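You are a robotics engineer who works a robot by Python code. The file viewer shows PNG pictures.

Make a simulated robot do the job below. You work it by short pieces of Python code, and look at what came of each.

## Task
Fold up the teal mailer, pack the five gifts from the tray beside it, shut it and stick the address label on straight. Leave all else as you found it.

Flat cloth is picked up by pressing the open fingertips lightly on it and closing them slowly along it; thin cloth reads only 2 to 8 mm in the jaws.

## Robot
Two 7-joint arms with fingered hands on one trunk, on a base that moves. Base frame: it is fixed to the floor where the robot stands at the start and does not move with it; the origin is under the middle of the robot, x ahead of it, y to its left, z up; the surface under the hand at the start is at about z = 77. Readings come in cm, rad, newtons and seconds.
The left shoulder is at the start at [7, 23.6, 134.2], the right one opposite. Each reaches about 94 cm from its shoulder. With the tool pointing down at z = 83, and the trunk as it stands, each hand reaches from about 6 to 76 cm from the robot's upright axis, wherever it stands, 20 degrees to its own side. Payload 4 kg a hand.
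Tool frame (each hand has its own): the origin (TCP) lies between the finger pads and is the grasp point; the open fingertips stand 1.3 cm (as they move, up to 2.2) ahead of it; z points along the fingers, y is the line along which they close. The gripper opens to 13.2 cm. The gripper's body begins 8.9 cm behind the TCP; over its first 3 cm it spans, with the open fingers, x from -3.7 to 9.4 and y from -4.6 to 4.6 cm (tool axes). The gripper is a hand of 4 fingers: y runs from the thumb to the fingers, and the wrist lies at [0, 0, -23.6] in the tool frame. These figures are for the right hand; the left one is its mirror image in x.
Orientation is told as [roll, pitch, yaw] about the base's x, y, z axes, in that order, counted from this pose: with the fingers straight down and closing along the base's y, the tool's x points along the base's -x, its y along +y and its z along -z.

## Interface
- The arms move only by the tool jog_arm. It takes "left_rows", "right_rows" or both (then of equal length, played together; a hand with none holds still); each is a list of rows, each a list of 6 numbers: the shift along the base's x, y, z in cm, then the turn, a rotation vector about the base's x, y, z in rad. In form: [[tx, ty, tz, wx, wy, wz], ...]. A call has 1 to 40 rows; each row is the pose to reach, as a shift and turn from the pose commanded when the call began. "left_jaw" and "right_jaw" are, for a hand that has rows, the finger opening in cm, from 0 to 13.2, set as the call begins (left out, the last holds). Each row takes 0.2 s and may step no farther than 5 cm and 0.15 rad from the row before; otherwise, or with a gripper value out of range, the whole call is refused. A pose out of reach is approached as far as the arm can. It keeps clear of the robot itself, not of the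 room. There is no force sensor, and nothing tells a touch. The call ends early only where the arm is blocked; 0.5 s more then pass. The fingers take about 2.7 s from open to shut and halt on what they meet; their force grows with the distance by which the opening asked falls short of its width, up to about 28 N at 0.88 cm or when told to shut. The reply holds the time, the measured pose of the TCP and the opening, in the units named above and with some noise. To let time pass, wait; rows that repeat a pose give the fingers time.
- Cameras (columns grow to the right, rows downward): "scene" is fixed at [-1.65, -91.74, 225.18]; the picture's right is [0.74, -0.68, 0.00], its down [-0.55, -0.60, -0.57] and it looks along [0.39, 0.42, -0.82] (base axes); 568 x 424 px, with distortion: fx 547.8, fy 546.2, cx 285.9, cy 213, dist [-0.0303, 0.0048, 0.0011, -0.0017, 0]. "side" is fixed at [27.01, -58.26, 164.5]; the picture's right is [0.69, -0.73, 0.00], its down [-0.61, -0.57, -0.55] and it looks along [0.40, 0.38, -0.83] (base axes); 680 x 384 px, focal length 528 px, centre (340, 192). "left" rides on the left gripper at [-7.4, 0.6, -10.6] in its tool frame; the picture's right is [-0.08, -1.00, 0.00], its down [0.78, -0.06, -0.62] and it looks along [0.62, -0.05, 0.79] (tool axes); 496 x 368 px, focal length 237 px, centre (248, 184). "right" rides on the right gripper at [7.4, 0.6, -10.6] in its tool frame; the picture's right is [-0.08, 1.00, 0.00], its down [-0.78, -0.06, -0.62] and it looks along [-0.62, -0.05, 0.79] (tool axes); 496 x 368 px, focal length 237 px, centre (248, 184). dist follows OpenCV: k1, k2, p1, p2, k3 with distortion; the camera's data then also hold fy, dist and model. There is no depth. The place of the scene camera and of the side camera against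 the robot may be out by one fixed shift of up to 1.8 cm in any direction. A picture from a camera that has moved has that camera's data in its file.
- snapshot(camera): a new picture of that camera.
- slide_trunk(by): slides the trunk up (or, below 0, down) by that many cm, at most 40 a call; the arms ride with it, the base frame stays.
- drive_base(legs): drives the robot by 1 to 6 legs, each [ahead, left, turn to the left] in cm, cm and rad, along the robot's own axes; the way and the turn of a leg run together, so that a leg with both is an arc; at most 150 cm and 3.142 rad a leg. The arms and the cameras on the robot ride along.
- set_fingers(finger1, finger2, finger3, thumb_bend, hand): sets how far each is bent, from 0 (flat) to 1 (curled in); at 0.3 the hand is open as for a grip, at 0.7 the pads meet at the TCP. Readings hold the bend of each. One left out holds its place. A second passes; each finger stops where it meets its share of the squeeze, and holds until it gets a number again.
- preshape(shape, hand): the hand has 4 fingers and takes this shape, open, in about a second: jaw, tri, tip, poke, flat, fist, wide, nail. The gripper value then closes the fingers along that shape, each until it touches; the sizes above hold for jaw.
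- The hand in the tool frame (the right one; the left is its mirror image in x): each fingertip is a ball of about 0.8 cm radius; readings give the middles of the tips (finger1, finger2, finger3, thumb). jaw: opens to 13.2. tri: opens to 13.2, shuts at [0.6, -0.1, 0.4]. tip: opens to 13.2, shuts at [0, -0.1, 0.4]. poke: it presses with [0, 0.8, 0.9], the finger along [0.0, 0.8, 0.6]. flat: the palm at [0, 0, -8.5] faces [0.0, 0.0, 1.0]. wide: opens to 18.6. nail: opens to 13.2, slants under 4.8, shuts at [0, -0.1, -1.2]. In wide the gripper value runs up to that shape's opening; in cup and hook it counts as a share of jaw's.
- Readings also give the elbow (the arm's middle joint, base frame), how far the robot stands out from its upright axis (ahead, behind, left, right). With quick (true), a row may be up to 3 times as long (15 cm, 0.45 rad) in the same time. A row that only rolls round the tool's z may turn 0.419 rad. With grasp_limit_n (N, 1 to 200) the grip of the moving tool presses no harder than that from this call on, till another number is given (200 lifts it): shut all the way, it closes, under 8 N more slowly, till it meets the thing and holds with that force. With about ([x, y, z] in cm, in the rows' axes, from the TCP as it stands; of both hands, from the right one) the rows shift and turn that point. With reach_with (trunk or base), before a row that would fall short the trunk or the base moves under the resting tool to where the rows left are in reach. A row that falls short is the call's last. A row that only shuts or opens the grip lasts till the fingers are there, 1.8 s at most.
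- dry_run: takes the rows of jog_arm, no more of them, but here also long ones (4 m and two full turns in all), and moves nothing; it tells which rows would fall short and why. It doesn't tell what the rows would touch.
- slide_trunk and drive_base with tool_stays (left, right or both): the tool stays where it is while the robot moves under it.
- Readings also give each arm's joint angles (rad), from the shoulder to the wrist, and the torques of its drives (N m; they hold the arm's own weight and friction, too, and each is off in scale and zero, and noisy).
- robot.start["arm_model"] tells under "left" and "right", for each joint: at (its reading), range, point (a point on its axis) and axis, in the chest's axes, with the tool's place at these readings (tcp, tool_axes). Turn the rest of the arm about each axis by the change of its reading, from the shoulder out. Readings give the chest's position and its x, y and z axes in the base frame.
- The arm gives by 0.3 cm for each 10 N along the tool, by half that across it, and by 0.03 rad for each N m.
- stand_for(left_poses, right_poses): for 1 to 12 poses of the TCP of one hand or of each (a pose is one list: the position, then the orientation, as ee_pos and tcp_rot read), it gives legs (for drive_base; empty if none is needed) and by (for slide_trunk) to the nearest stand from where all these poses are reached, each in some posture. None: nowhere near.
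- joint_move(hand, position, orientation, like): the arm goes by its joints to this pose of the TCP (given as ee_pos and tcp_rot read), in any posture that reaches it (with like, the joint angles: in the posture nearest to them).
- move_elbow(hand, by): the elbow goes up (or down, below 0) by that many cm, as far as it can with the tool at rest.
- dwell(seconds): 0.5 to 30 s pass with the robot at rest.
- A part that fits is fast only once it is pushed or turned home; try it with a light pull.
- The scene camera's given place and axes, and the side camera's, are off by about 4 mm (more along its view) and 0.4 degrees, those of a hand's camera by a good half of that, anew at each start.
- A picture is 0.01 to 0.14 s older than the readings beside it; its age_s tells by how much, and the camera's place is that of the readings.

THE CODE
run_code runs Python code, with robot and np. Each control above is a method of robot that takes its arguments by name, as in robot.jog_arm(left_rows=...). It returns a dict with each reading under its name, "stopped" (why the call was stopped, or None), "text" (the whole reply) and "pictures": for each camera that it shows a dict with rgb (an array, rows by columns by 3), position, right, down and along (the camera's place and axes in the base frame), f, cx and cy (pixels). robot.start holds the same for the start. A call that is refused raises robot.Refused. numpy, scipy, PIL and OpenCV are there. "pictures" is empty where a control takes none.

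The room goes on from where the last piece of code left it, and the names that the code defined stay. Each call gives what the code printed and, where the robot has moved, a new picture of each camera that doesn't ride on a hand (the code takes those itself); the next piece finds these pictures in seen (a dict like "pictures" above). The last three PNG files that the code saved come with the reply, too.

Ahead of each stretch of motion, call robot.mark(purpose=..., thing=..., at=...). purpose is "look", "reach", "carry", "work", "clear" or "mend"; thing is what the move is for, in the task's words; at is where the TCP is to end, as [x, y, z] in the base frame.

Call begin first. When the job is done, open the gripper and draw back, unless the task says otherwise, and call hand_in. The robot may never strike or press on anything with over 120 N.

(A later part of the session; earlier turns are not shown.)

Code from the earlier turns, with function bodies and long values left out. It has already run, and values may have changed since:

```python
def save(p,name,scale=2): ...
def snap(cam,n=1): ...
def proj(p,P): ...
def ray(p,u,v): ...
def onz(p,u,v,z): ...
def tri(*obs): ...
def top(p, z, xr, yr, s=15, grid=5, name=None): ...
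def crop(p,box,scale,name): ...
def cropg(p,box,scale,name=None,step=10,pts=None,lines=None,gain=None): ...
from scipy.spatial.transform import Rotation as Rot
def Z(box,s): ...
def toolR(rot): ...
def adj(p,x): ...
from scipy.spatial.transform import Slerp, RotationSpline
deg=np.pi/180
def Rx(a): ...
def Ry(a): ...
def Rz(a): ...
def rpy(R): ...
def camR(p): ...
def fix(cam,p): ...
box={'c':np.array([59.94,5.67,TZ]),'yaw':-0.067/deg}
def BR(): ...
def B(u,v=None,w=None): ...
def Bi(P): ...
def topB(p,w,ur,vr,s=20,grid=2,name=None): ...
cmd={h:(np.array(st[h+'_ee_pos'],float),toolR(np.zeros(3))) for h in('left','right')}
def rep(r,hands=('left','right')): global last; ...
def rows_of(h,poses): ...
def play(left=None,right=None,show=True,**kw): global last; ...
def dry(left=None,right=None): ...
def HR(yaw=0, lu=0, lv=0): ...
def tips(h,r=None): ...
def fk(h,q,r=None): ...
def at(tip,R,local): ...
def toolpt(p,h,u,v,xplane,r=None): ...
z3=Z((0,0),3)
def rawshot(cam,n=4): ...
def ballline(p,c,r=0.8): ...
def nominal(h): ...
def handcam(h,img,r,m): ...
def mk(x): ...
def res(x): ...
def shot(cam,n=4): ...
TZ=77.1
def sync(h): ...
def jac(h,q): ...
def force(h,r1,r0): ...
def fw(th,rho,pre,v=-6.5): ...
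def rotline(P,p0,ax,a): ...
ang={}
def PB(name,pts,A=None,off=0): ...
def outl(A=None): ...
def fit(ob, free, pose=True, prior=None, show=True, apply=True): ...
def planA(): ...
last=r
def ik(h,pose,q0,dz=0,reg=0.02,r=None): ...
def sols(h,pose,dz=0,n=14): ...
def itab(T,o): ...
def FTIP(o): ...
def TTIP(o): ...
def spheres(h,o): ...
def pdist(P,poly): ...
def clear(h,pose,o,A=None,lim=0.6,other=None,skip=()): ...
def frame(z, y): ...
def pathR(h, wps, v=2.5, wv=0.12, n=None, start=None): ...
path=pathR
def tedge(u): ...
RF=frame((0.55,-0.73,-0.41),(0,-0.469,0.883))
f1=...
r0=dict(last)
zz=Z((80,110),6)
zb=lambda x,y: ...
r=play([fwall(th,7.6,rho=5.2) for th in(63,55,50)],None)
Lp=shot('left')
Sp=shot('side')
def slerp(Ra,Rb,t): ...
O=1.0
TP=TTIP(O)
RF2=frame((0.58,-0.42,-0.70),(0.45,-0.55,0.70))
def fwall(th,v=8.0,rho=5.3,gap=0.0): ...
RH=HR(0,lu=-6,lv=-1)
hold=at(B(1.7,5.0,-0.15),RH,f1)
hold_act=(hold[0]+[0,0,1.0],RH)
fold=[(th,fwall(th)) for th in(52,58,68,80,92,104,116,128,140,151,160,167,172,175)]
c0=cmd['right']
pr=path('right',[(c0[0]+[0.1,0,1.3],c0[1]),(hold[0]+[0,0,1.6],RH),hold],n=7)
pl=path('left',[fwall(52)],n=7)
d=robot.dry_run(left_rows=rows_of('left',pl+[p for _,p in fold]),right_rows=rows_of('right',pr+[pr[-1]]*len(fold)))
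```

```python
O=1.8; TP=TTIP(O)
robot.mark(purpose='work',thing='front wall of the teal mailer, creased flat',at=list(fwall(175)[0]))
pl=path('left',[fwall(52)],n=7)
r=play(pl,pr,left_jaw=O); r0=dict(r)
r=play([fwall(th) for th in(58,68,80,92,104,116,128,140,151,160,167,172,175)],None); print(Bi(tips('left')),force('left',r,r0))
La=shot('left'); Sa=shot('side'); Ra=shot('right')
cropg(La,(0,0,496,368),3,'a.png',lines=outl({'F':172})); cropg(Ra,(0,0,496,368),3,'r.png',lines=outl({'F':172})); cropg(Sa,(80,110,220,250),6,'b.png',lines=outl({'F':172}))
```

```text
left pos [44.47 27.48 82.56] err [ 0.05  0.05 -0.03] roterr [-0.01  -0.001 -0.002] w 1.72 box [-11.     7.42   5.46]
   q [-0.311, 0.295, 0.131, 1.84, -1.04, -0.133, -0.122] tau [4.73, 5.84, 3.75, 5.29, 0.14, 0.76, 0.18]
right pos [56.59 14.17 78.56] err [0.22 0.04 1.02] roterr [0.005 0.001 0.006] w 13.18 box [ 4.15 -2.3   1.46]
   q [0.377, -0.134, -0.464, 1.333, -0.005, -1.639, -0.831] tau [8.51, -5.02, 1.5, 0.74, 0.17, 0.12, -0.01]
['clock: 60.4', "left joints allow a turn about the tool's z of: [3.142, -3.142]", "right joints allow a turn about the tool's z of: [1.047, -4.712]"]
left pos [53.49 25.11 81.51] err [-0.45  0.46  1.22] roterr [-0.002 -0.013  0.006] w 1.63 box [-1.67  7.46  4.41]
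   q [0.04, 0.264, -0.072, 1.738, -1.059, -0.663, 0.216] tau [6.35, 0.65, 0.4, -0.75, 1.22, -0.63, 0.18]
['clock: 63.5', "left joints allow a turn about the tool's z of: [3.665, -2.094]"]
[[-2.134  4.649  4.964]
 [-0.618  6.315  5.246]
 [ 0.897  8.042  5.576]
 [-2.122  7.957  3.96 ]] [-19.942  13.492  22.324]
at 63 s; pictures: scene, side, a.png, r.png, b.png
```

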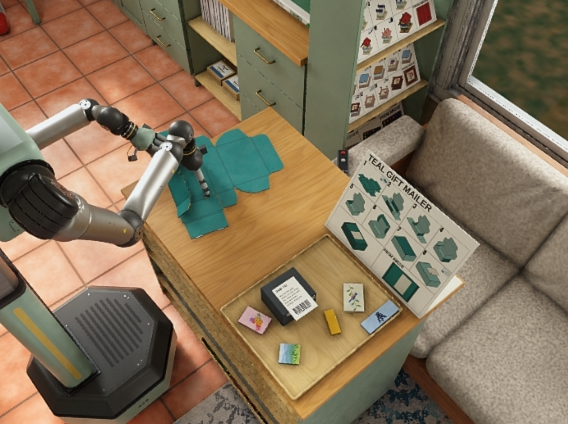

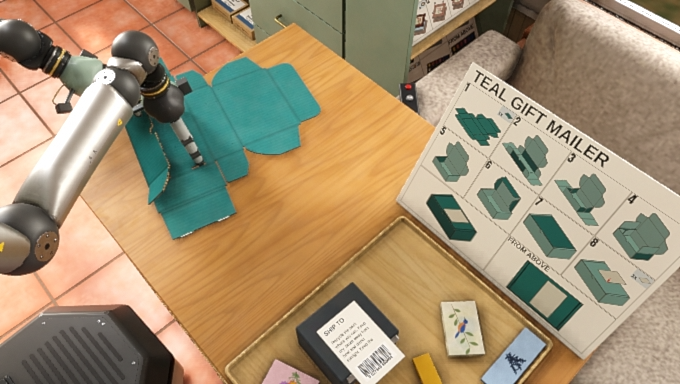

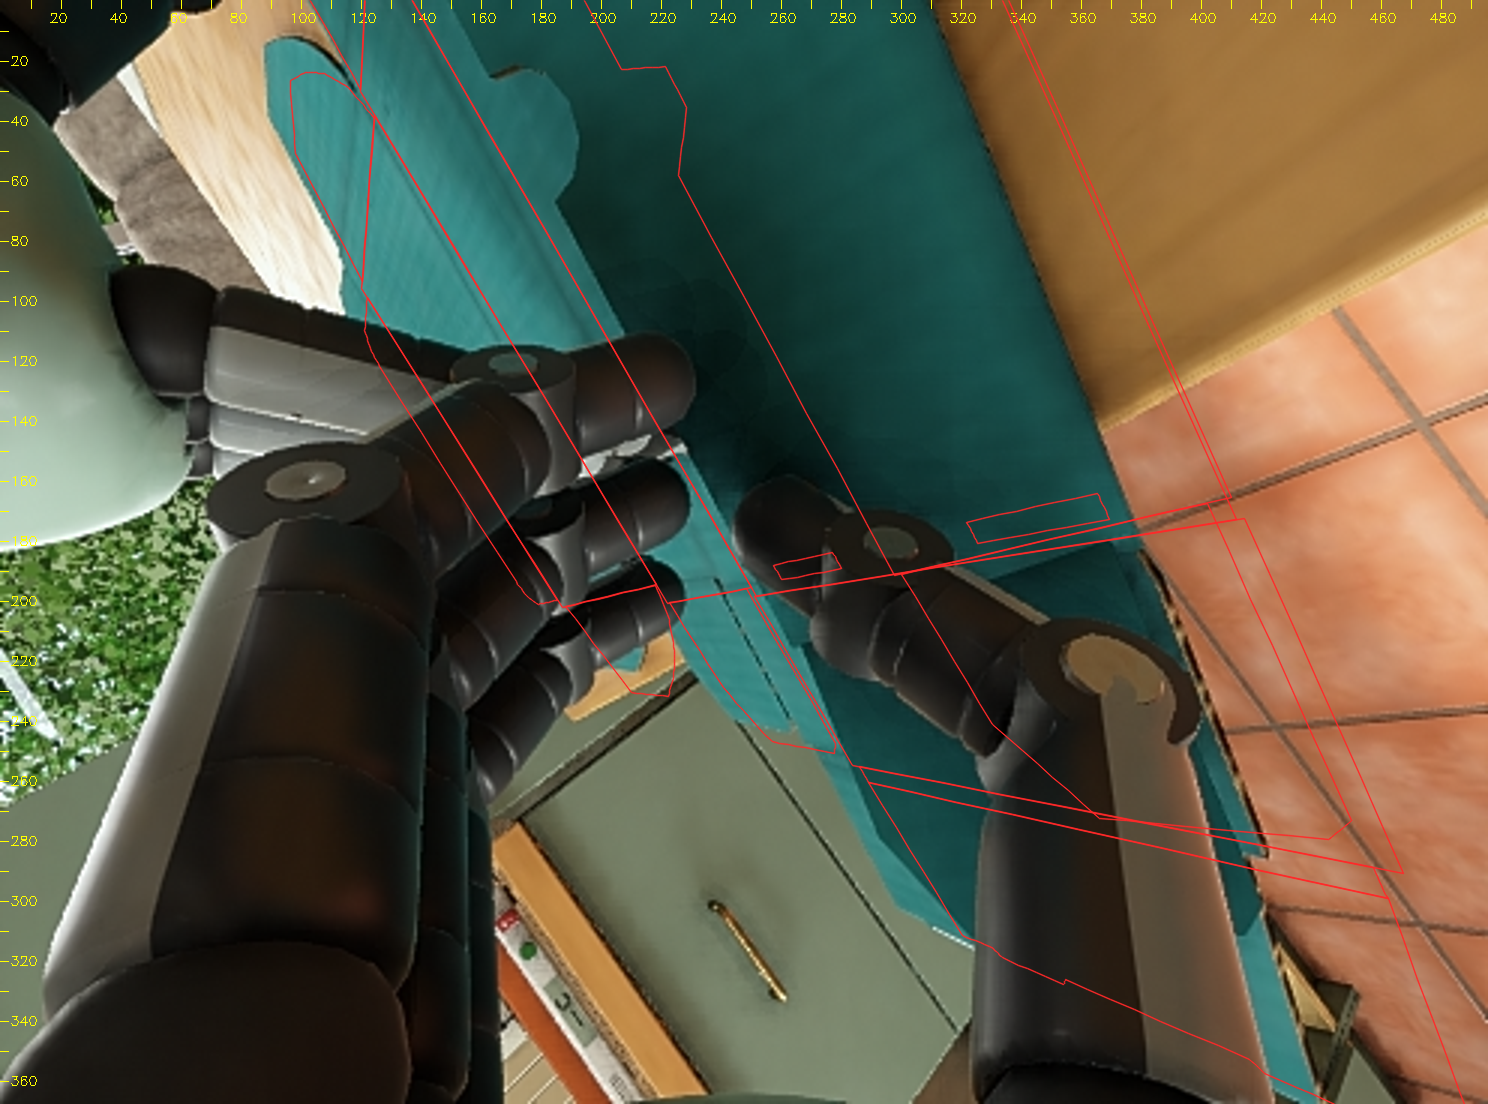

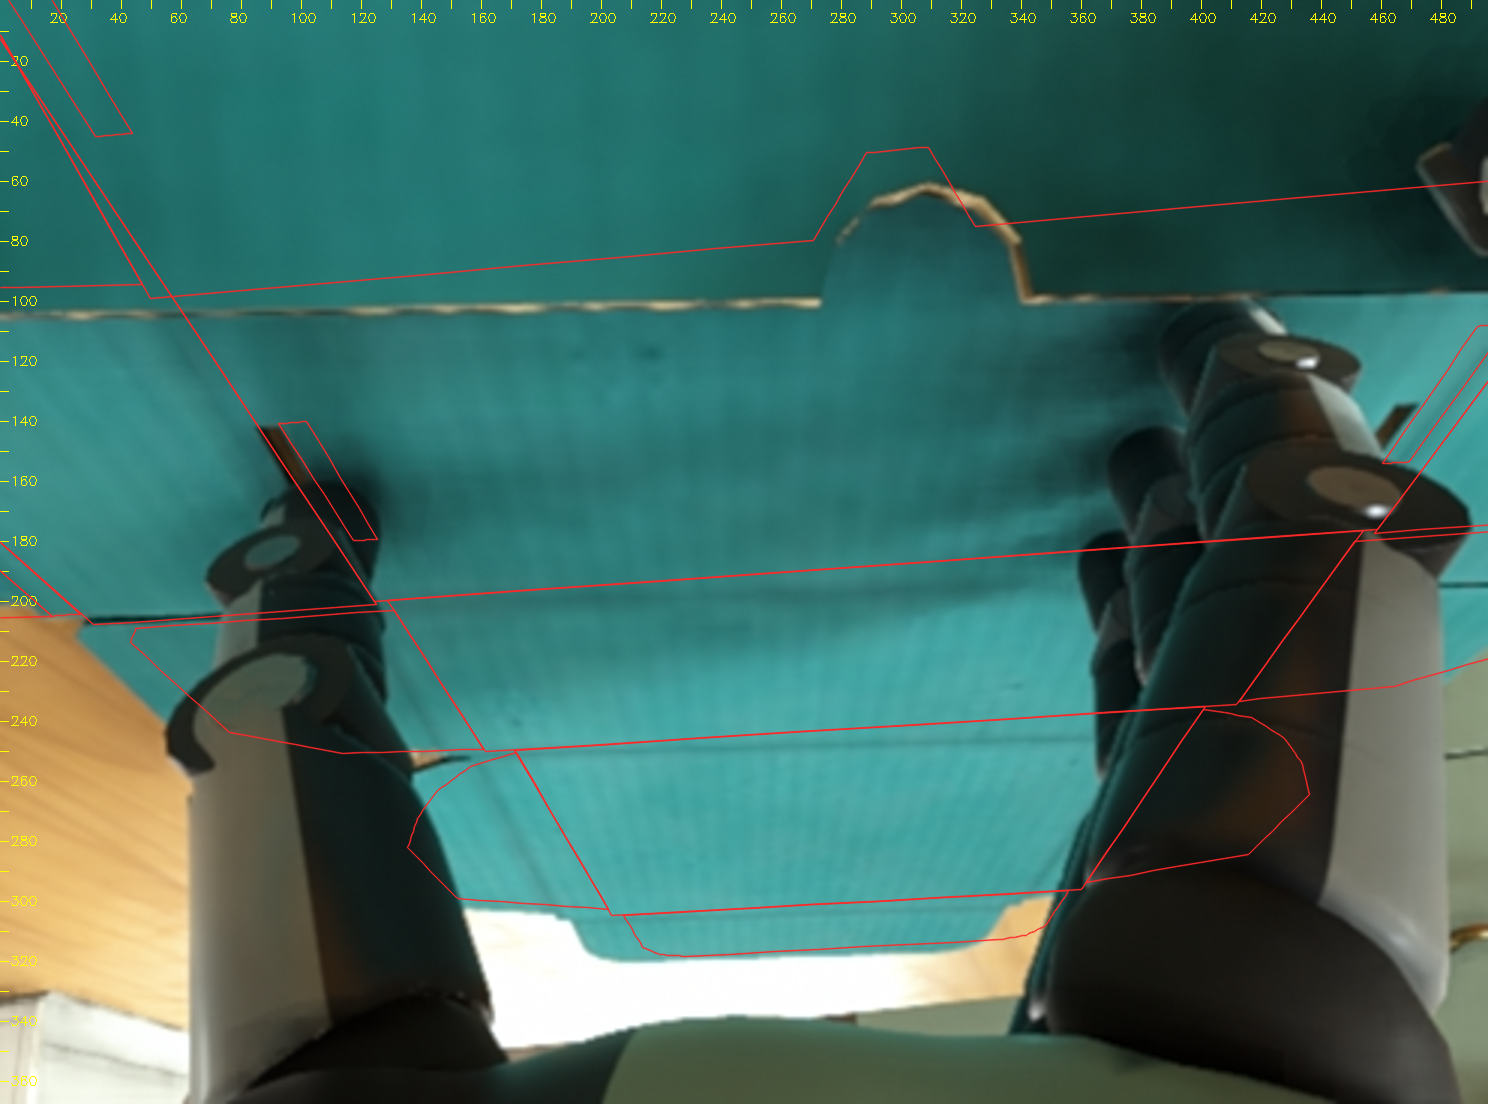

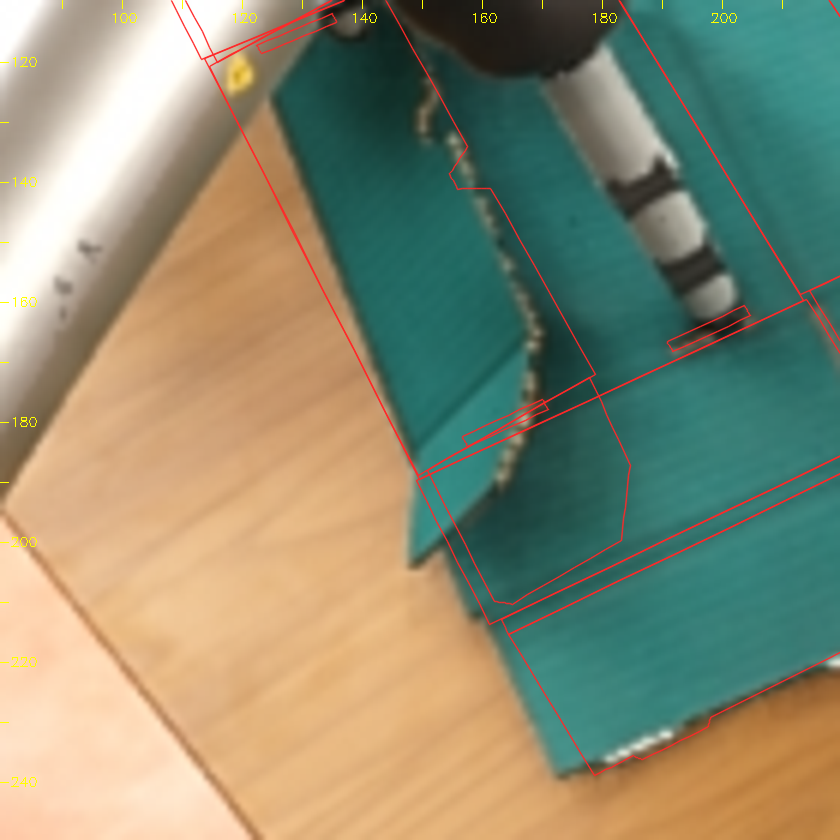

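```python
ang['F']=140; ang['eFR']=-30
fit([(Ra,z3(820,303),'F',(-13.5,-1.1)),(Ra,z3(1025,300),'F',(-13.5,1.1)),(La,z3(490,78),'F',(-13.5,-1.1)),(La,z3(555,202),'F',(-13.5,1.1)),(Sa,zz(560,775),'iR',(-6.3,-24.25)),(Ra,z3(270,427),'floor',(2.25,-10.17)),(Sa,zz(410,568),'eFR',(-7.25,-16.8)),(Sa,zz(500,485),'eFR',(-11.65,-16.95))],['F','eFR'])
robot.mark(purpose='clear',thing='front wall of the teal mailer',at=list(fwall(55)[0]))
r=play([fwall(th) for th in(160,148,135,120,104,88,74,62,55)],None); print(Bi(tips('left')))
Lp=shot('left'); Sp=shot('side')
cropg(Lp,(0,0,496,368),3,'l.png',lines=outl({'F':68})); cropg(Sp,(80,110,220,250),6,'b.png',lines=outl({'F':68}))
```

```text
c [53.806 17.018 77.1  ] yaw -18.85 {'F': np.float64(145.8), 'eFR': np.float64(-25.9)} res [ 0.6  1.6  1.5  1.2  1.  -2.3  1.3 -2.1  0.8  1.5  0.5 -0.3 -0.4  1.1 -0.6  0.5]
left pos [45.77 27.28 82.91] err [-0.2  -0.19  0.11] roterr [-0.011 -0.002  0.002] w 1.76 box [-10.92   7.12   5.81]
   q [-0.271, 0.297, 0.119, 1.815, -1.042, -0.141, -0.112] tau [5.52, 4.64, 3.69, 5.55, 0.31, 0.83, 0.09]
['clock: 65.6', "left joints allow a turn about the tool's z of: [3.316, -3.142]"]
[[-11.773   4.436   6.549]
 [-10.29    6.068   7.087]
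 [ -8.818   7.768   7.662]
 [-10.883   7.827   3.952]]
at 66 s; pictures: scene, side, l.png, b.png
```

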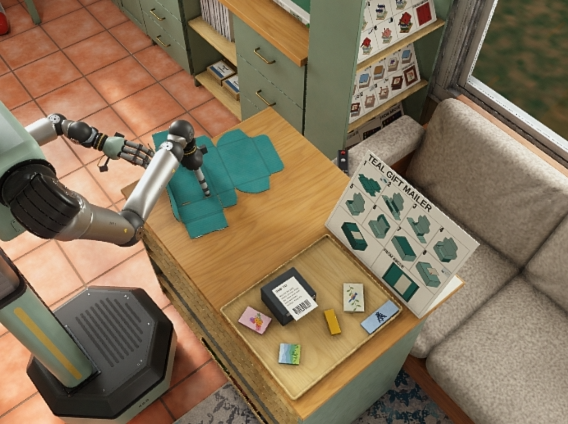

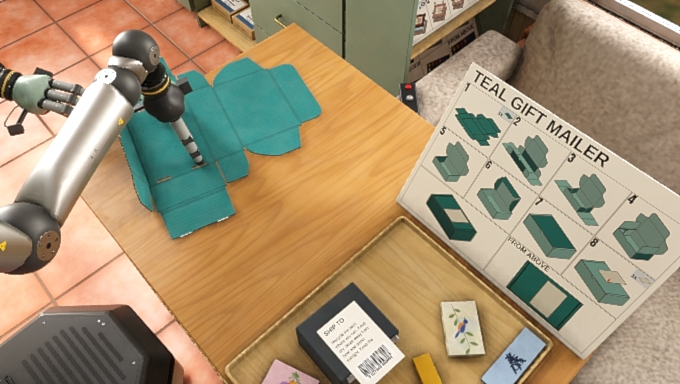

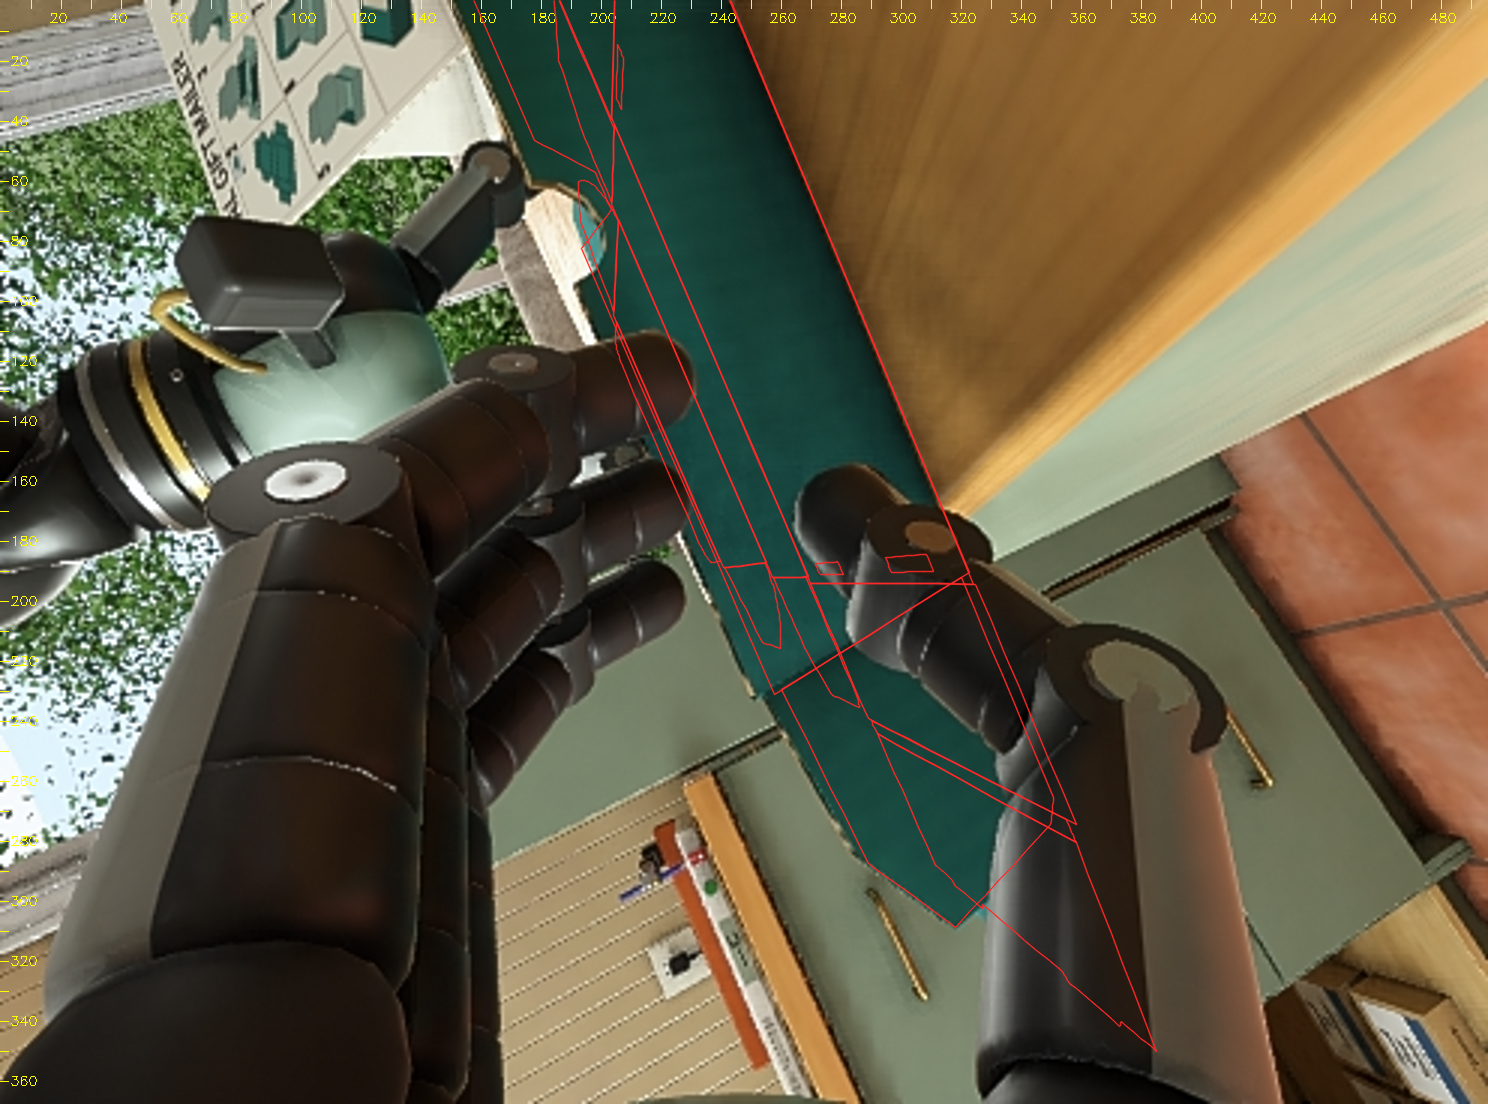

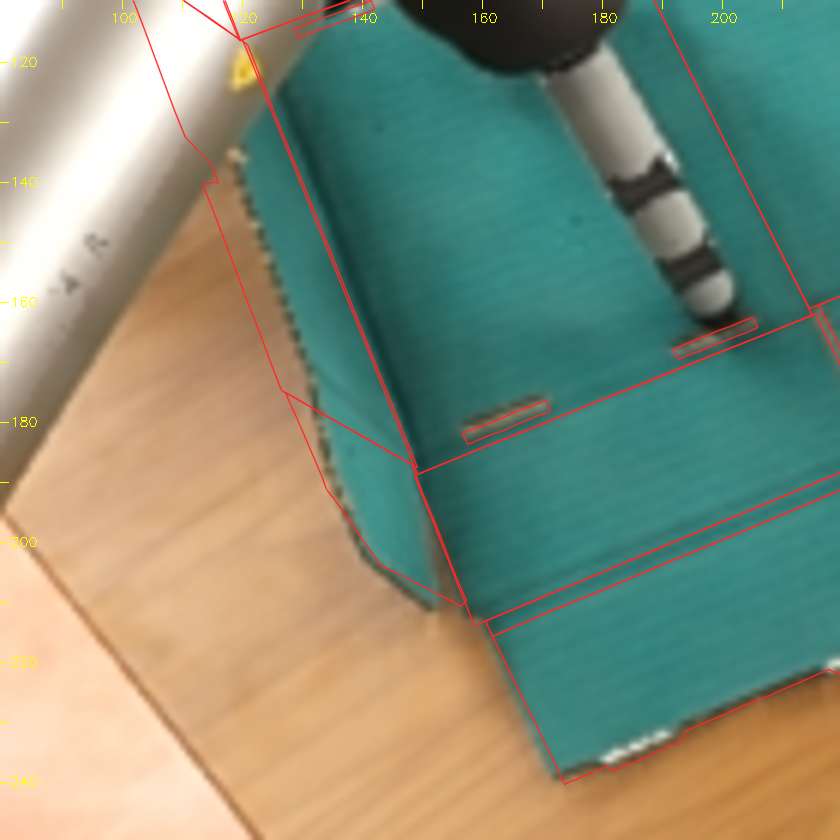

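```python
ang['F']=78; ang['eFR']=-8; ang['eFL']=-8
fit([(Sp,zz(245,200),'F',[(-13.5,-10),(-13.5,10)]),(Sp,zz(298,340),'F',[(-13.5,-10),(-13.5,10)]),(Lp,z3(577,283),'F',(-13.5,1.1)),(Lp,z3(528,186),'F',(-13.5,-1.1)),(Lp,z3(753,695),'F',(-13.5,10.5)),
 (Sp,zz(555,778),'iR',(-6.3,-24.25)),(Sp,zz(463,432),'floor',(-5.1,-10.17)),(Sp,zz(547,400),'floor',(-2.25,-10.17)),(Sp,zz(753,324),'floor',(5.1,-10.17)),(Sp,zz(365,560),'eFR',(-11.65,-16.95)),(Lp,z3(955,927),'eFL',(-11.65,16.95))],['F','eFR','eFL'])
cropg(Sp,(60,40,340,250),5,'b.png',lines=outl()); print([tedge(u) for u in(-7,0,7,13,20,24)]); print(Bi(tips('right')))
```

```text
c [54.018 16.977 77.1  ] yaw -19.81 {'F': np.float64(76.0), 'eFR': np.float64(-8.5), 'eFL': np.float64(-8.6)} res [ 0.1  0.   0.5  0.  -1.2  0.8  0.6 -0.6 -0.3  1.1  0.4  0.8  0.4  0.6  0.2  0.6  0.7 -0.2  0.3  0.6 -0.   0. ]
[np.float64(8.715656131974816), np.float64(10.71604323507174), np.float64(12.716430338168664), np.float64(14.431047855108883), np.float64(16.431434958205806), np.float64(17.57451330283262)]
[[ 0.544  5.473  0.693]
 [ 2.885  5.546  0.908]
 [ 5.158  5.815  1.06 ]
 [ 4.074 -9.47   0.909]]
at 66 s; pictures: b.png
```

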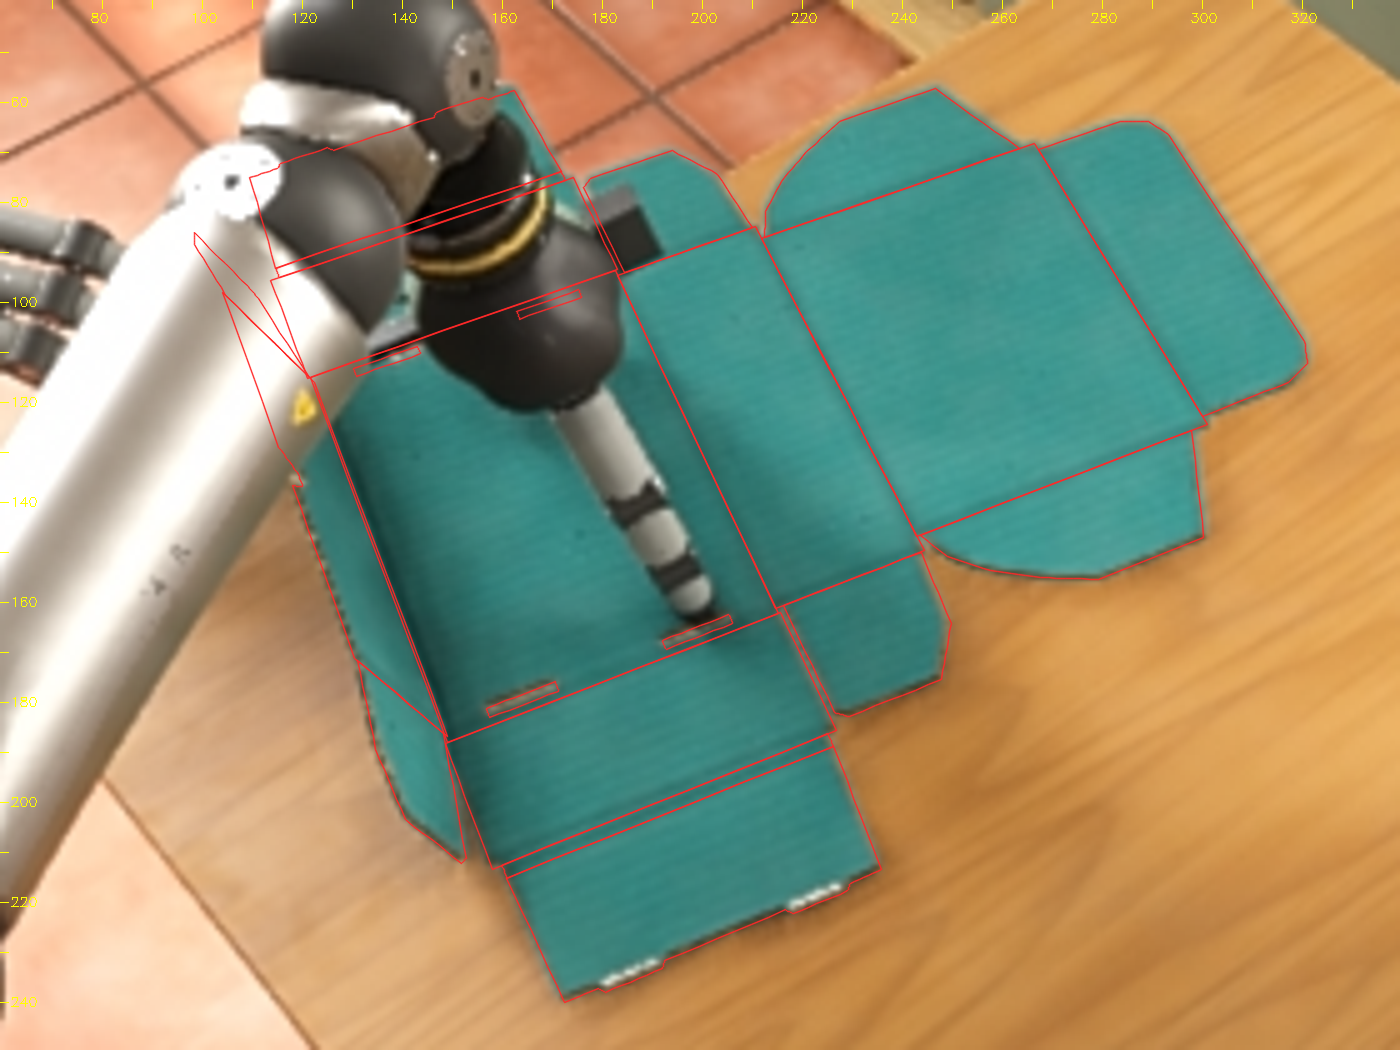

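```python
O=5.5; TP=TTIP(O)
RP=frame((0.68,-0.62,-0.36),(0,-0.42,0.907))
pl=path('left',[at(B(-13.2,11,3.6),cmd['left'][1],TP),at(B(-13.2,19,1.0),RP,TP),at(B(-10.0,24.0,-1.9),RP,TP),at(B(-4.5,23.8,-2.0),RP,TP),(B(-1.5,21.6,1.5),RP)],v=2.2)
for p in pl: print(np.round(Bi(p[0]+p[1]@TP),1),clear('left',p,O,lim=0.7))
d=robot.dry_run(left_rows=rows_of('left',pl)); print(d['text'][:200])
# where the stub on the right hand's far side is
Cp=shot('scene',6); cropg(Cp,(140,110,260,220),9,'a.png')
P=np.array(last['right_ee_pos']); R=toolR(last['right_tcp_rot'])
for uv in((630,185),(660,250),(595,200)):
    o=R.T@(Sp['position']-P); dd=R.T@ray(Sp,*Z((60,40),5)(*uv)); print([np.round(o+dd*(y-o[1])/dd[1],1) for y in(0,2,4)])
```

```text
[-11.7   8.9   2.6] {}
[-12.6  10.    3.3] {}
[-13.4  11.7   3.6] {}
[-13.7  13.7   3.1] {}
[-13.6  15.8   2.4] {}
[-13.4  17.9   1.5] {}
[-13.1  19.6   0.7] {}
[-12.3  21.5  -0.5] {}
[-11.1  23.2  -1.5] {}
[-9.6 24.1 -1.9] {}
[-7.6 24.2 -2. ] {}
[-5.3 23.9 -2. ] {}
[-3.2 23.6 -2. ] {}
[-1.8 23.2 -2. ] {}
[-1.4 23.1 -1.9] {}
every row is in reach
left fingertips at the last pose, as now bent (base frame): [[57.9, 35.8, 79.3], [59.9, 36.6, 79.9], [62.0, 37.4, 80.6], [60.3, 38.3, 76.8]]
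[array([ -5.7,   0. , -14.3]), array([ -5.9,   2. , -12.3]), array([ -6. ,   4. , -10.4])]
[array([ -5.7,   0. , -10.6]), array([-5.8,  2. , -8.5]), array([-5.9,  4. , -6.5])]
[array([ -4.3,   0. , -14.4]), array([ -4.4,   2. , -12.4]), array([ -4.5,   4. , -10.5])]
at 66 s; pictures: scene, side, a.png
```

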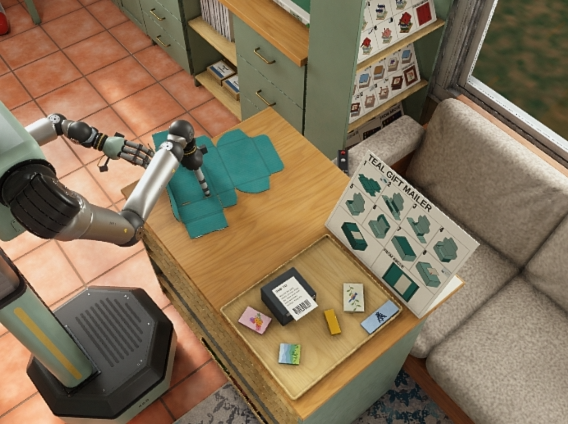

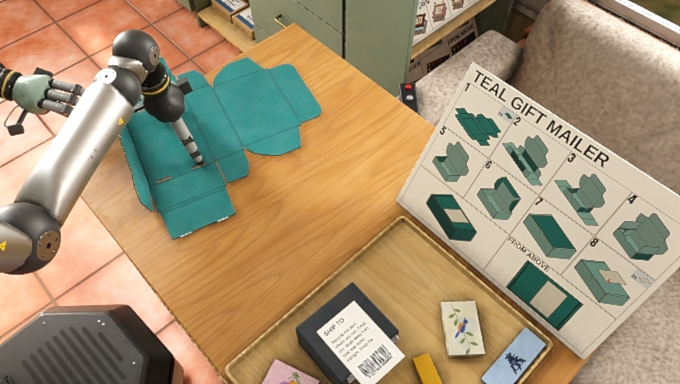

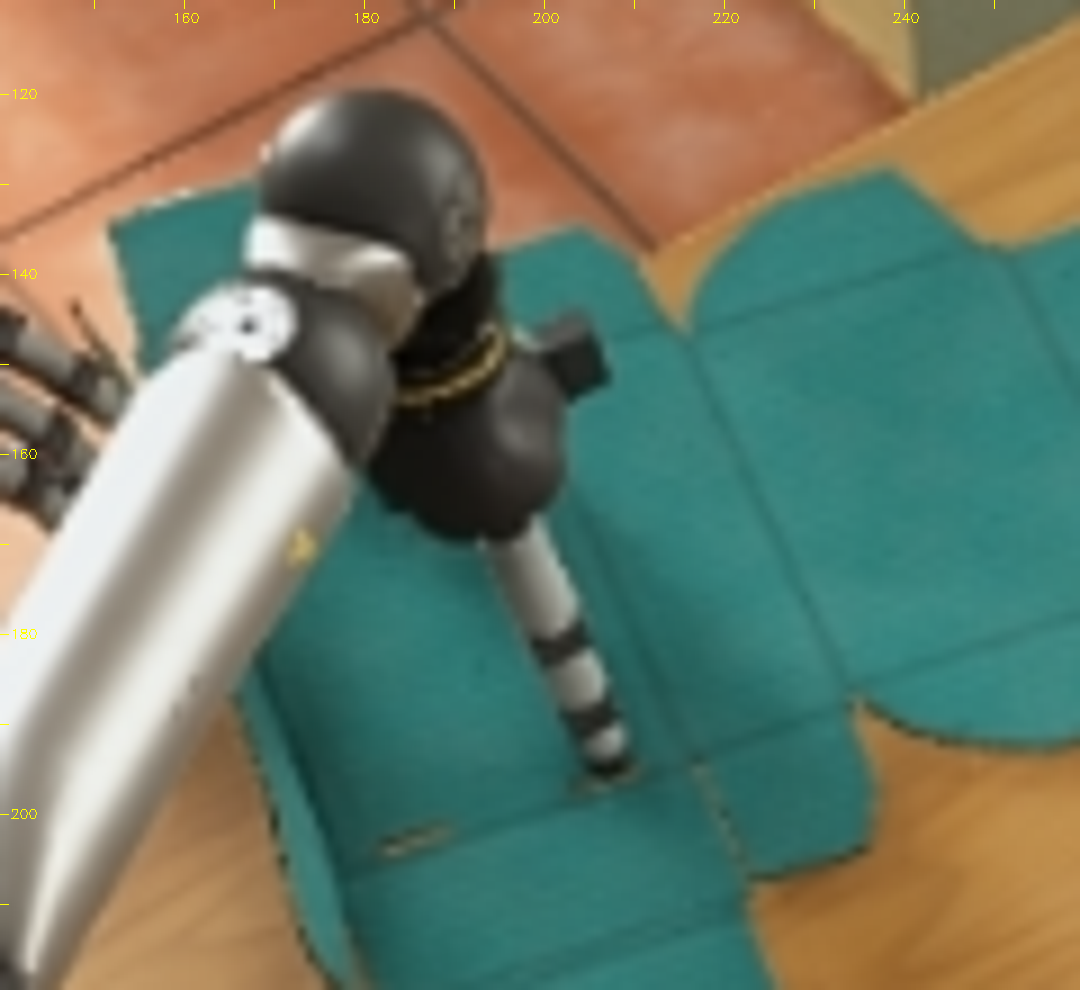

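```python
_sph=spheres
def spheres(h,o):
    nm,S=_sph(h,o); s=1 if h=='right' else -1
    return nm+['stub','stub'],np.vstack([S,[-4.8*s,1,-12.2,1.4],[-4.8*s,1,-13.6,1.4]])
robot.mark(purpose='mend',thing='teal mailer, turned back by its left wing',at=list(pl[-1][0]))
r=play(pl,None,left_jaw=O,show=False)
r=play([pl[-1]]*3+path('left',[(B(-1.5,21.5,1.7),RP)],n=4),None,left_jaw=0); print(Bi(tips('left')))
Lp=shot('left'); cropg(Lp,(0,0,496,368),2,'l.png',lines=outl())
# plan the turn and the lid's lift in the box's new place
boxA=dict(c=box['c'].copy(),yaw=box['yaw']); boxN=dict(c=np.array([51.0,17.5,TZ]),yaw=4.0)
relL=(Bi(cmd['left'][0]),BR().T@cmd['left'][1]); relR=(Bi(cmd['right'][0]),BR().T@cmd['right'][1])
box.update(boxN); print([tedge(u) for u in(-7,0,7,15,20)])
for lu,uf in((-30,-3),(-36,-2.5),(-40,-1.8)):
    RH=HR(0,lu=lu,lv=np.degrees(np.arcsin(2.3*np.tan(lu*deg)/15))); act=at(B(uf,6,0.95),RH,f1)
    print(lu,uf,np.round(Bi(act[0]+RH@TTIP(13.2)),2))
    for th in(110,115,120,125,130):
        print('   ',th,{k:v for k,v in clear('right',act,13.2,{'F':76,'Bk':th,'lid':6},skip=('floor','oR'),lim=0.4).items() if 'table' not in k})
box.update(boxA)
```

```text
left pos [59.84 37.64 78.74] err [-0.05 -0.07 -0.06] roterr [-0.009  0.006  0.002] w 0.42 box [-1.52 21.41  1.64]
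   q [0.421, 0.536, -0.248, 0.826, -1.18, 0.323, -0.407] tau [14.66, 10.03, 4.92, 3.8, -1.03, 0.56, 0.1]
['clock: 72.5', "left joints allow a turn about the tool's z of: [4.363, -3.665]"]
[[-2.782 19.318  1.429]
 [-1.153 20.912  1.949]
 [ 0.449 22.519  2.477]
 [-1.376 21.81   0.475]]
[np.float64(11.046173412021433), np.float64(10.080008887714994), np.float64(9.113844363408553), np.float64(8.009656335629767), np.float64(7.319538818268024)]
-30 -3 [-0.36 -8.88  0.98]
    110 {}
    115 {'stub/lid': -0.08, 'stub/tuck': 0.11}
    120 {'body/lid': 0.05, 'stub/lid': -1.4, 'body/tuck': 0.39, 'wrist/tuck': -0.26, 'stub/tuck': -0.71}
    125 {'f3prox/lid': 0.21, 'body/lid': -1.47, 'stub/lid': 0.15, 'body/tuck': -1.54, 'wrist/tuck': -2.31}
    130 {'f3prox/lid': -1.1, 'f3mid/lid': -0.01, 'body/lid': -2.16, 'body/tuck': -3.48, 'wrist/tuck': -3.7}
-36 -2.5 [ 0.32 -8.85  0.98]
    110 {}
    115 {}
    120 {'stub/lid': -0.78, 'stub/tuck': -0.68}
    125 {'body/lid': -0.72, 'stub/lid': -0.64, 'body/tuck': -0.3, 'wrist/tuck': -0.76, 'stub/tuck': -0.41}
    130 {'f3prox/lid': -0.63, 'f3mid/lid': 0.07, 'body/lid': -1.84, 'body/tuck': -2.24, 'wrist/tuck': -2.95}
-40 -1.8 [ 1.18 -8.82  0.98]
    110 {'body/F': 0.25}
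    115 {'body/F': 0.25}
    120 {'body/F': 0.25, 'stub/lid': -0.51, 'stub/tuck': -0.31}
    125 {'body/F': 0.25, 'body/lid': -0.48, 'stub/lid': -0.92, 'body/tuck': 0.25, 'wrist/tuck': -0.05, 'stub/tuck': -0.69}
    130 {'body/F': 0.25, 'f3prox/lid': -0.54, 'f3mid/lid': -0.11, 'f3dist/lid': 0.39, 'body/lid': -1.46, 'body/tuck': -1.65, 'wrist/tuck': -2.16}
at 73 s; pictures: scene, side, l.png
```

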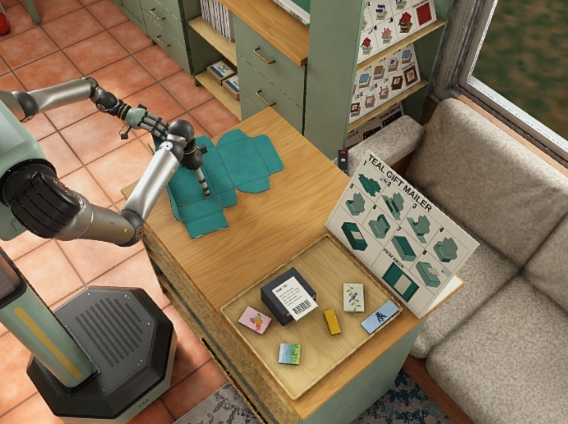

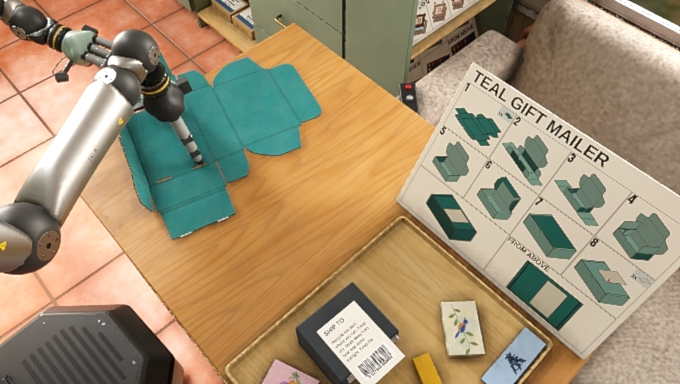

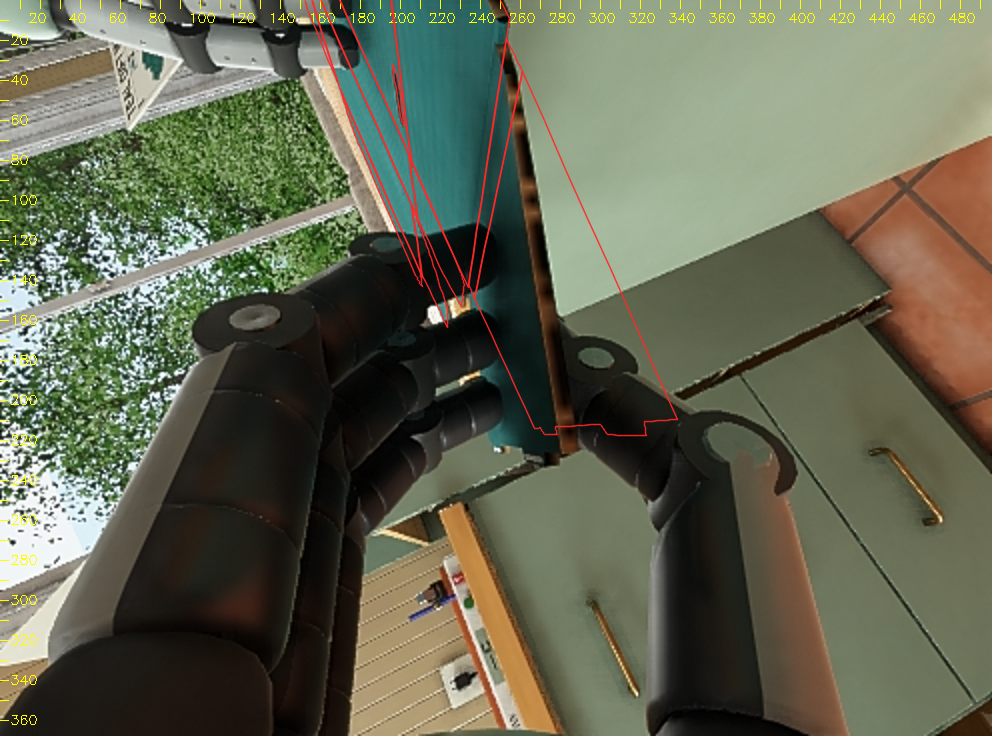

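```python
box.update(boxN)
RH=HR(0,lu=-36,lv=-6.4); act=at(B(-2.8,5.6,0.95),RH,f1)
def bwall(th,R,o=13.2,uf=13.5,v=10.1,gap=0.0):
    c=PB('Bk',[(uf,v)],{'Bk':th},-(0.1+0.87+gap))[0]; return at(B(c),R,TTIP(o))
for az,pitch in((8,-4),(15,-4),(22,-4)):
    RB=frame((np.sin(az*deg),-np.cos(az*deg),-np.tan(pitch*deg)),(0,0,1)); print('az',az)
    for th in(0,20,45,70,85,95,110,128):
        p=bwall(th,RB); print('  ',th,clear('left',p,13.2,{'F':76,'eFL':-8,'Bk':th},lim=-0.02 if th not in(70,85,95,110) else 0.5,other=('right',act,13.2)))
box.update(boxA)
```

```text
az 8
   0 {'thdist/Bk': -0.08, 'thprox/eBL': -0.14, 'thmid/eBL': -1.06, 'thdist/eBL': -0.33}
   20 {'thdist/Bk': -0.1, 'thmid/eBL': -0.94, 'thdist/eBL': -0.4}
   45 {'thdist/Bk': -0.11, 'thmid/eBL': -0.55, 'thdist/eBL': -0.39}
   70 {'thdist/Bk': -0.1, 'thtip/Bk': 0.0, 'thdist/lid': 0.31, 'thtip/lid': 0.1, 'thmid/eBL': -0.27, 'thdist/eBL': -0.29, 'thtip/eBL': 0.1, 'thmid/dL': 0.31, 'thdist/dL': -0.04, 'thtip/dL': 0.03}
   85 {'thdist/Bk': -0.08, 'thtip/Bk': 0.0, 'thdist/lid': 0.32, 'thtip/lid': 0.1, 'thmid/eBL': -0.1, 'thdist/eBL': -0.2, 'thtip/eBL': 0.1, 'thmid/dL': 0.26, 'thdist/dL': -0.04, 'thtip/dL': 0.03}
   95 {'thdist/Bk': -0.07, 'thtip/Bk': 0.0, 'thdist/lid': 0.32, 'thtip/lid': 0.1, 'thmid/eBL': 0.01, 'thdist/eBL': -0.14, 'thtip/eBL': 0.1, 'thmid/dL': 0.25, 'thdist/dL': -0.04, 'thtip/dL': 0.03}
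   110 {'thdist/Bk': -0.05, 'thtip/Bk': 0.0, 'thdist/lid': 0.34, 'thtip/lid': 0.1, 'thmid/eBL': 0.16, 'thdist/eBL': -0.05, 'thtip/eBL': 0.1, 'thmid/dL': 0.29, 'thdist/dL': -0.02, 'thtip/dL': 0.03}
   128 {'thdist/Bk': -0.02}
az 15
   0 {'thdist/Bk': -0.08, 'thprox/eBL': -0.28, 'thmid/eBL': -1.06, 'thdist/eBL': -0.33}
   20 {'thdist/Bk': -0.12, 'thmid/eBL': -1.03, 'thdist/eBL': -0.49}
   45 {'thdist/Bk': -0.15, 'thmid/eBL': -0.88, 'thdist/eBL': -0.62, 'thdist/dL': -0.03}
   70 {'thdist/Bk': -0.16, 'thtip/Bk': 0.0, 'thdist/lid': 0.26, 'thtip/lid': 0.1, 'thmid/eBL': -0.49, 'thdist/eBL': -0.52, 'thtip/eBL': 0.1, 'thmid/dL': 0.3, 'thdist/dL': -0.11, 'thtip/dL': 0.03}
   85 {'thdist/Bk': -0.15, 'thtip/Bk': 0.0, 'thdist/lid': 0.27, 'thtip/lid': 0.1, 'thmid/eBL': -0.26, 'thdist/eBL': -0.4, 'thtip/eBL': 0.1, 'thmid/dL': 0.14, 'thdist/dL': -0.16, 'thtip/dL': 0.03}
   95 {'thdist/Bk': -0.13, 'thtip/Bk': 0.0, 'thdist/lid': 0.27, 'thtip/lid': 0.1, 'f1tip/tuck': 0.47, 'thmid/eBL': -0.12, 'thdist/eBL': -0.3, 'thtip/eBL': 0.1, 'thmid/dL': 0.07, 'thdist/dL': -0.18, 'thtip/dL': 0.03}
   110 {'thdist/Bk': -0.1, 'thtip/Bk': 0.0, 'thdist/lid': 0.29, 'thtip/lid': 0.1, 'thmid/eBL': 0.09, 'thdist/eBL': -0.15, 'thtip/eBL': 0.1, 'thmid/dL': 0.02, 'thdist/dL': -0.18, 'thtip/dL': 0.03}
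   128 {'thdist/Bk': -0.06, 'thdist/eBL': -0.04, 'thdist/dL': -0.12}
az 22
   0 {'thdist/Bk': -0.08, 'thprox/eBL': -0.28, 'thmid/eBL': -1.06, 'thdist/eBL': -0.33}
   20 {'thdist/Bk': -0.14, 'thmid/eBL': -0.99, 'thdist/eBL': -0.57}
   45 {'thdist/Bk': -0.2, 'thmid/eBL': -0.95, 'thdist/eBL': -0.79, 'thdist/dL': -0.05}
   70 {'thdist/Bk': -0.22, 'thtip/Bk': 0.0, 'thdist/lid': 0.21, 'thtip/lid': 0.1, 'thmid/eBL': -0.58, 'thdist/eBL': -0.73, 'thtip/eBL': 0.1, 'thmid/dL': 0.32, 'thdist/dL': -0.18, 'thtip/dL': 0.03}
   85 {'thdist/Bk': -0.21, 'thtip/Bk': 0.0, 'thdist/lid': 0.21, 'thtip/lid': 0.1, 'thmid/eBL': -0.31, 'thdist/eBL': -0.54, 'thtip/eBL': 0.1, 'thmid/dL': 0.09, 'thdist/dL': -0.28, 'thtip/dL': 0.03}
   95 {'thdist/Bk': -0.19, 'thtip/Bk': 0.0, 'thdist/lid': 0.22, 'thtip/lid': 0.1, 'f1tip/tuck': 0.17, 'thmid/eBL': -0.14, 'thdist/eBL': -0.4, 'thtip/eBL': 0.1, 'thmid/dL': -0.06, 'thdist/dL': -0.33, 'thtip/dL': 0.03}
   110 {'thdist/Bk': -0.16, 'thtip/Bk': 0.0, 'thdist/lid': 0.24, 'thtip/lid': 0.1, 'thmid/eBL': 0.11, 'thdist/eBL': -0.23, 'thtip/eBL': 0.1, 'thmid/dL': -0.22, 'thdist/dL': -0.36, 'thtip/dL': 0.03}
   128 {'thdist/Bk': -0.1, 'thdist/eBL': -0.07, 'thmid/dL': -0.25, 'thdist/dL': -0.3}
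at 73 s; pictures: none, as the robot has not moved
```

```python
box.update(boxN)
def RBk(th,az=12,pitch=-5):
    ro=np.interp(th,[0,100],[45,8])*deg
    return frame((np.sin(az*deg),-np.cos(az*deg),-np.tan(pitch*deg)),(np.sin(ro),0,np.cos(ro)))
def bw(th,gap=0): return bwall(th,RBk(th),uf=np.interp(th,[0,30,85],[14.6,14.6,13.4]),v=9.9,gap=gap)
for th in(0,10,20,30,45,55,62,70,85,95,110,128):
    print('  ',th,clear('left',bw(th),13.2,{'F':76,'eFL':-8,'Bk':th},lim=-0.05,other=('right',act,13.2)),{k:v for k,v in clear('left',bw(th),13.2,{'F':76,'eFL':-8,'Bk':th},lim=1).items() if k[:2]!='th' or 'table' in k})
for th in(0,60,128): print(ik('left',bw(th),np.array(last['left_joint angles'])))
relRN=(Bi(act[0])+[0,0,1.3],BR().T@RH)
box.update(boxA)
def inbox(t,rel):
    c=boxA['c']*(1-t)+boxN['c']*t; Rb=Rz(boxA['yaw']*(1-t)+boxN['yaw']*t); return (c+Rb@rel[0],Rb@rel[1])
up=(relR[0]+[0,0,2.6],relR[1])
pr=path('right',[inbox(0,up)],n=3)
ts=[0.5-0.5*np.cos(np.pi*i/12) for i in range(1,13)]
pr+=[inbox(t,(up[0]*(1-t)+relRN[0]*t,slerp(up[1],relRN[1],t))) for t in ts]
pl=[cmd['left']]*3+[inbox(t,relL) for t in ts]
d=robot.dry_run(left_rows=rows_of('left',pl),right_rows=rows_of('right',pr)); print(d['text'][:300])
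```

```text
0 {'thmid/dL': -0.06, 'thdist/dL': -0.13} {'thtip/table': 0.88}
   10 {'thmid/dL': -0.11, 'thdist/dL': -0.17} {'thtip/table': 0.95}
   20 {'thmid/dL': -0.16, 'thdist/dL': -0.22} {}
   30 {'thmid/dL': -0.22, 'thdist/dL': -0.27} {}
   45 {'thmid/dL': -0.1, 'thdist/dL': -0.27} {}
   55 {'thdist/dL': -0.26} {}
   62 {'thdist/eBL': -0.09, 'thdist/dL': -0.23} {}
   70 {'thdist/Bk': -0.06, 'thmid/eBL': -0.11, 'thdist/eBL': -0.19, 'thdist/dL': -0.18} {}
   85 {'thdist/Bk': -0.12, 'thmid/eBL': -0.26, 'thdist/eBL': -0.33} {}
   95 {'thdist/Bk': -0.11, 'thmid/eBL': -0.17, 'thdist/eBL': -0.29, 'thdist/dL': -0.06} {}
   110 {'thdist/Bk': -0.09, 'thdist/eBL': -0.19, 'thdist/dL': -0.06} {}
   128 {'thdist/Bk': -0.06, 'thdist/eBL': -0.07} {}
(array([ 0.813,  0.277, -1.315,  0.178, -0.001,  1.361,  1.639]), np.float64(4.194650789421622), array([ 32.317,  45.24 , 107.418]))
(array([ 0.842,  0.456, -1.098,  0.48 , -0.854,  1.301,  0.547]), np.float64(0.0002400910291175819), array([ 32.026,  51.452, 109.842]))
(array([ 0.372,  0.464, -0.204,  0.952, -1.403,  0.643, -0.041]), np.float64(0.0004911494431243836), array([ 21.187,  53.636, 102.281]))
every row is in reach
left fingertips at the last pose, as now bent (base frame): [[46.9, 36.7, 78.6], [48.3, 38.4, 79.1], [49.8, 40.1, 79.6], [48.1, 39.2, 77.7]]
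right fingertips at the last pose, as now bent (base frame): [[47.9, 22.9, 79.3], [49.7, 23.0, 80.6], [51.6, 23.2, 81.9], [51.6, 8.2, 79.
at 73 s; pictures: scene, side
```

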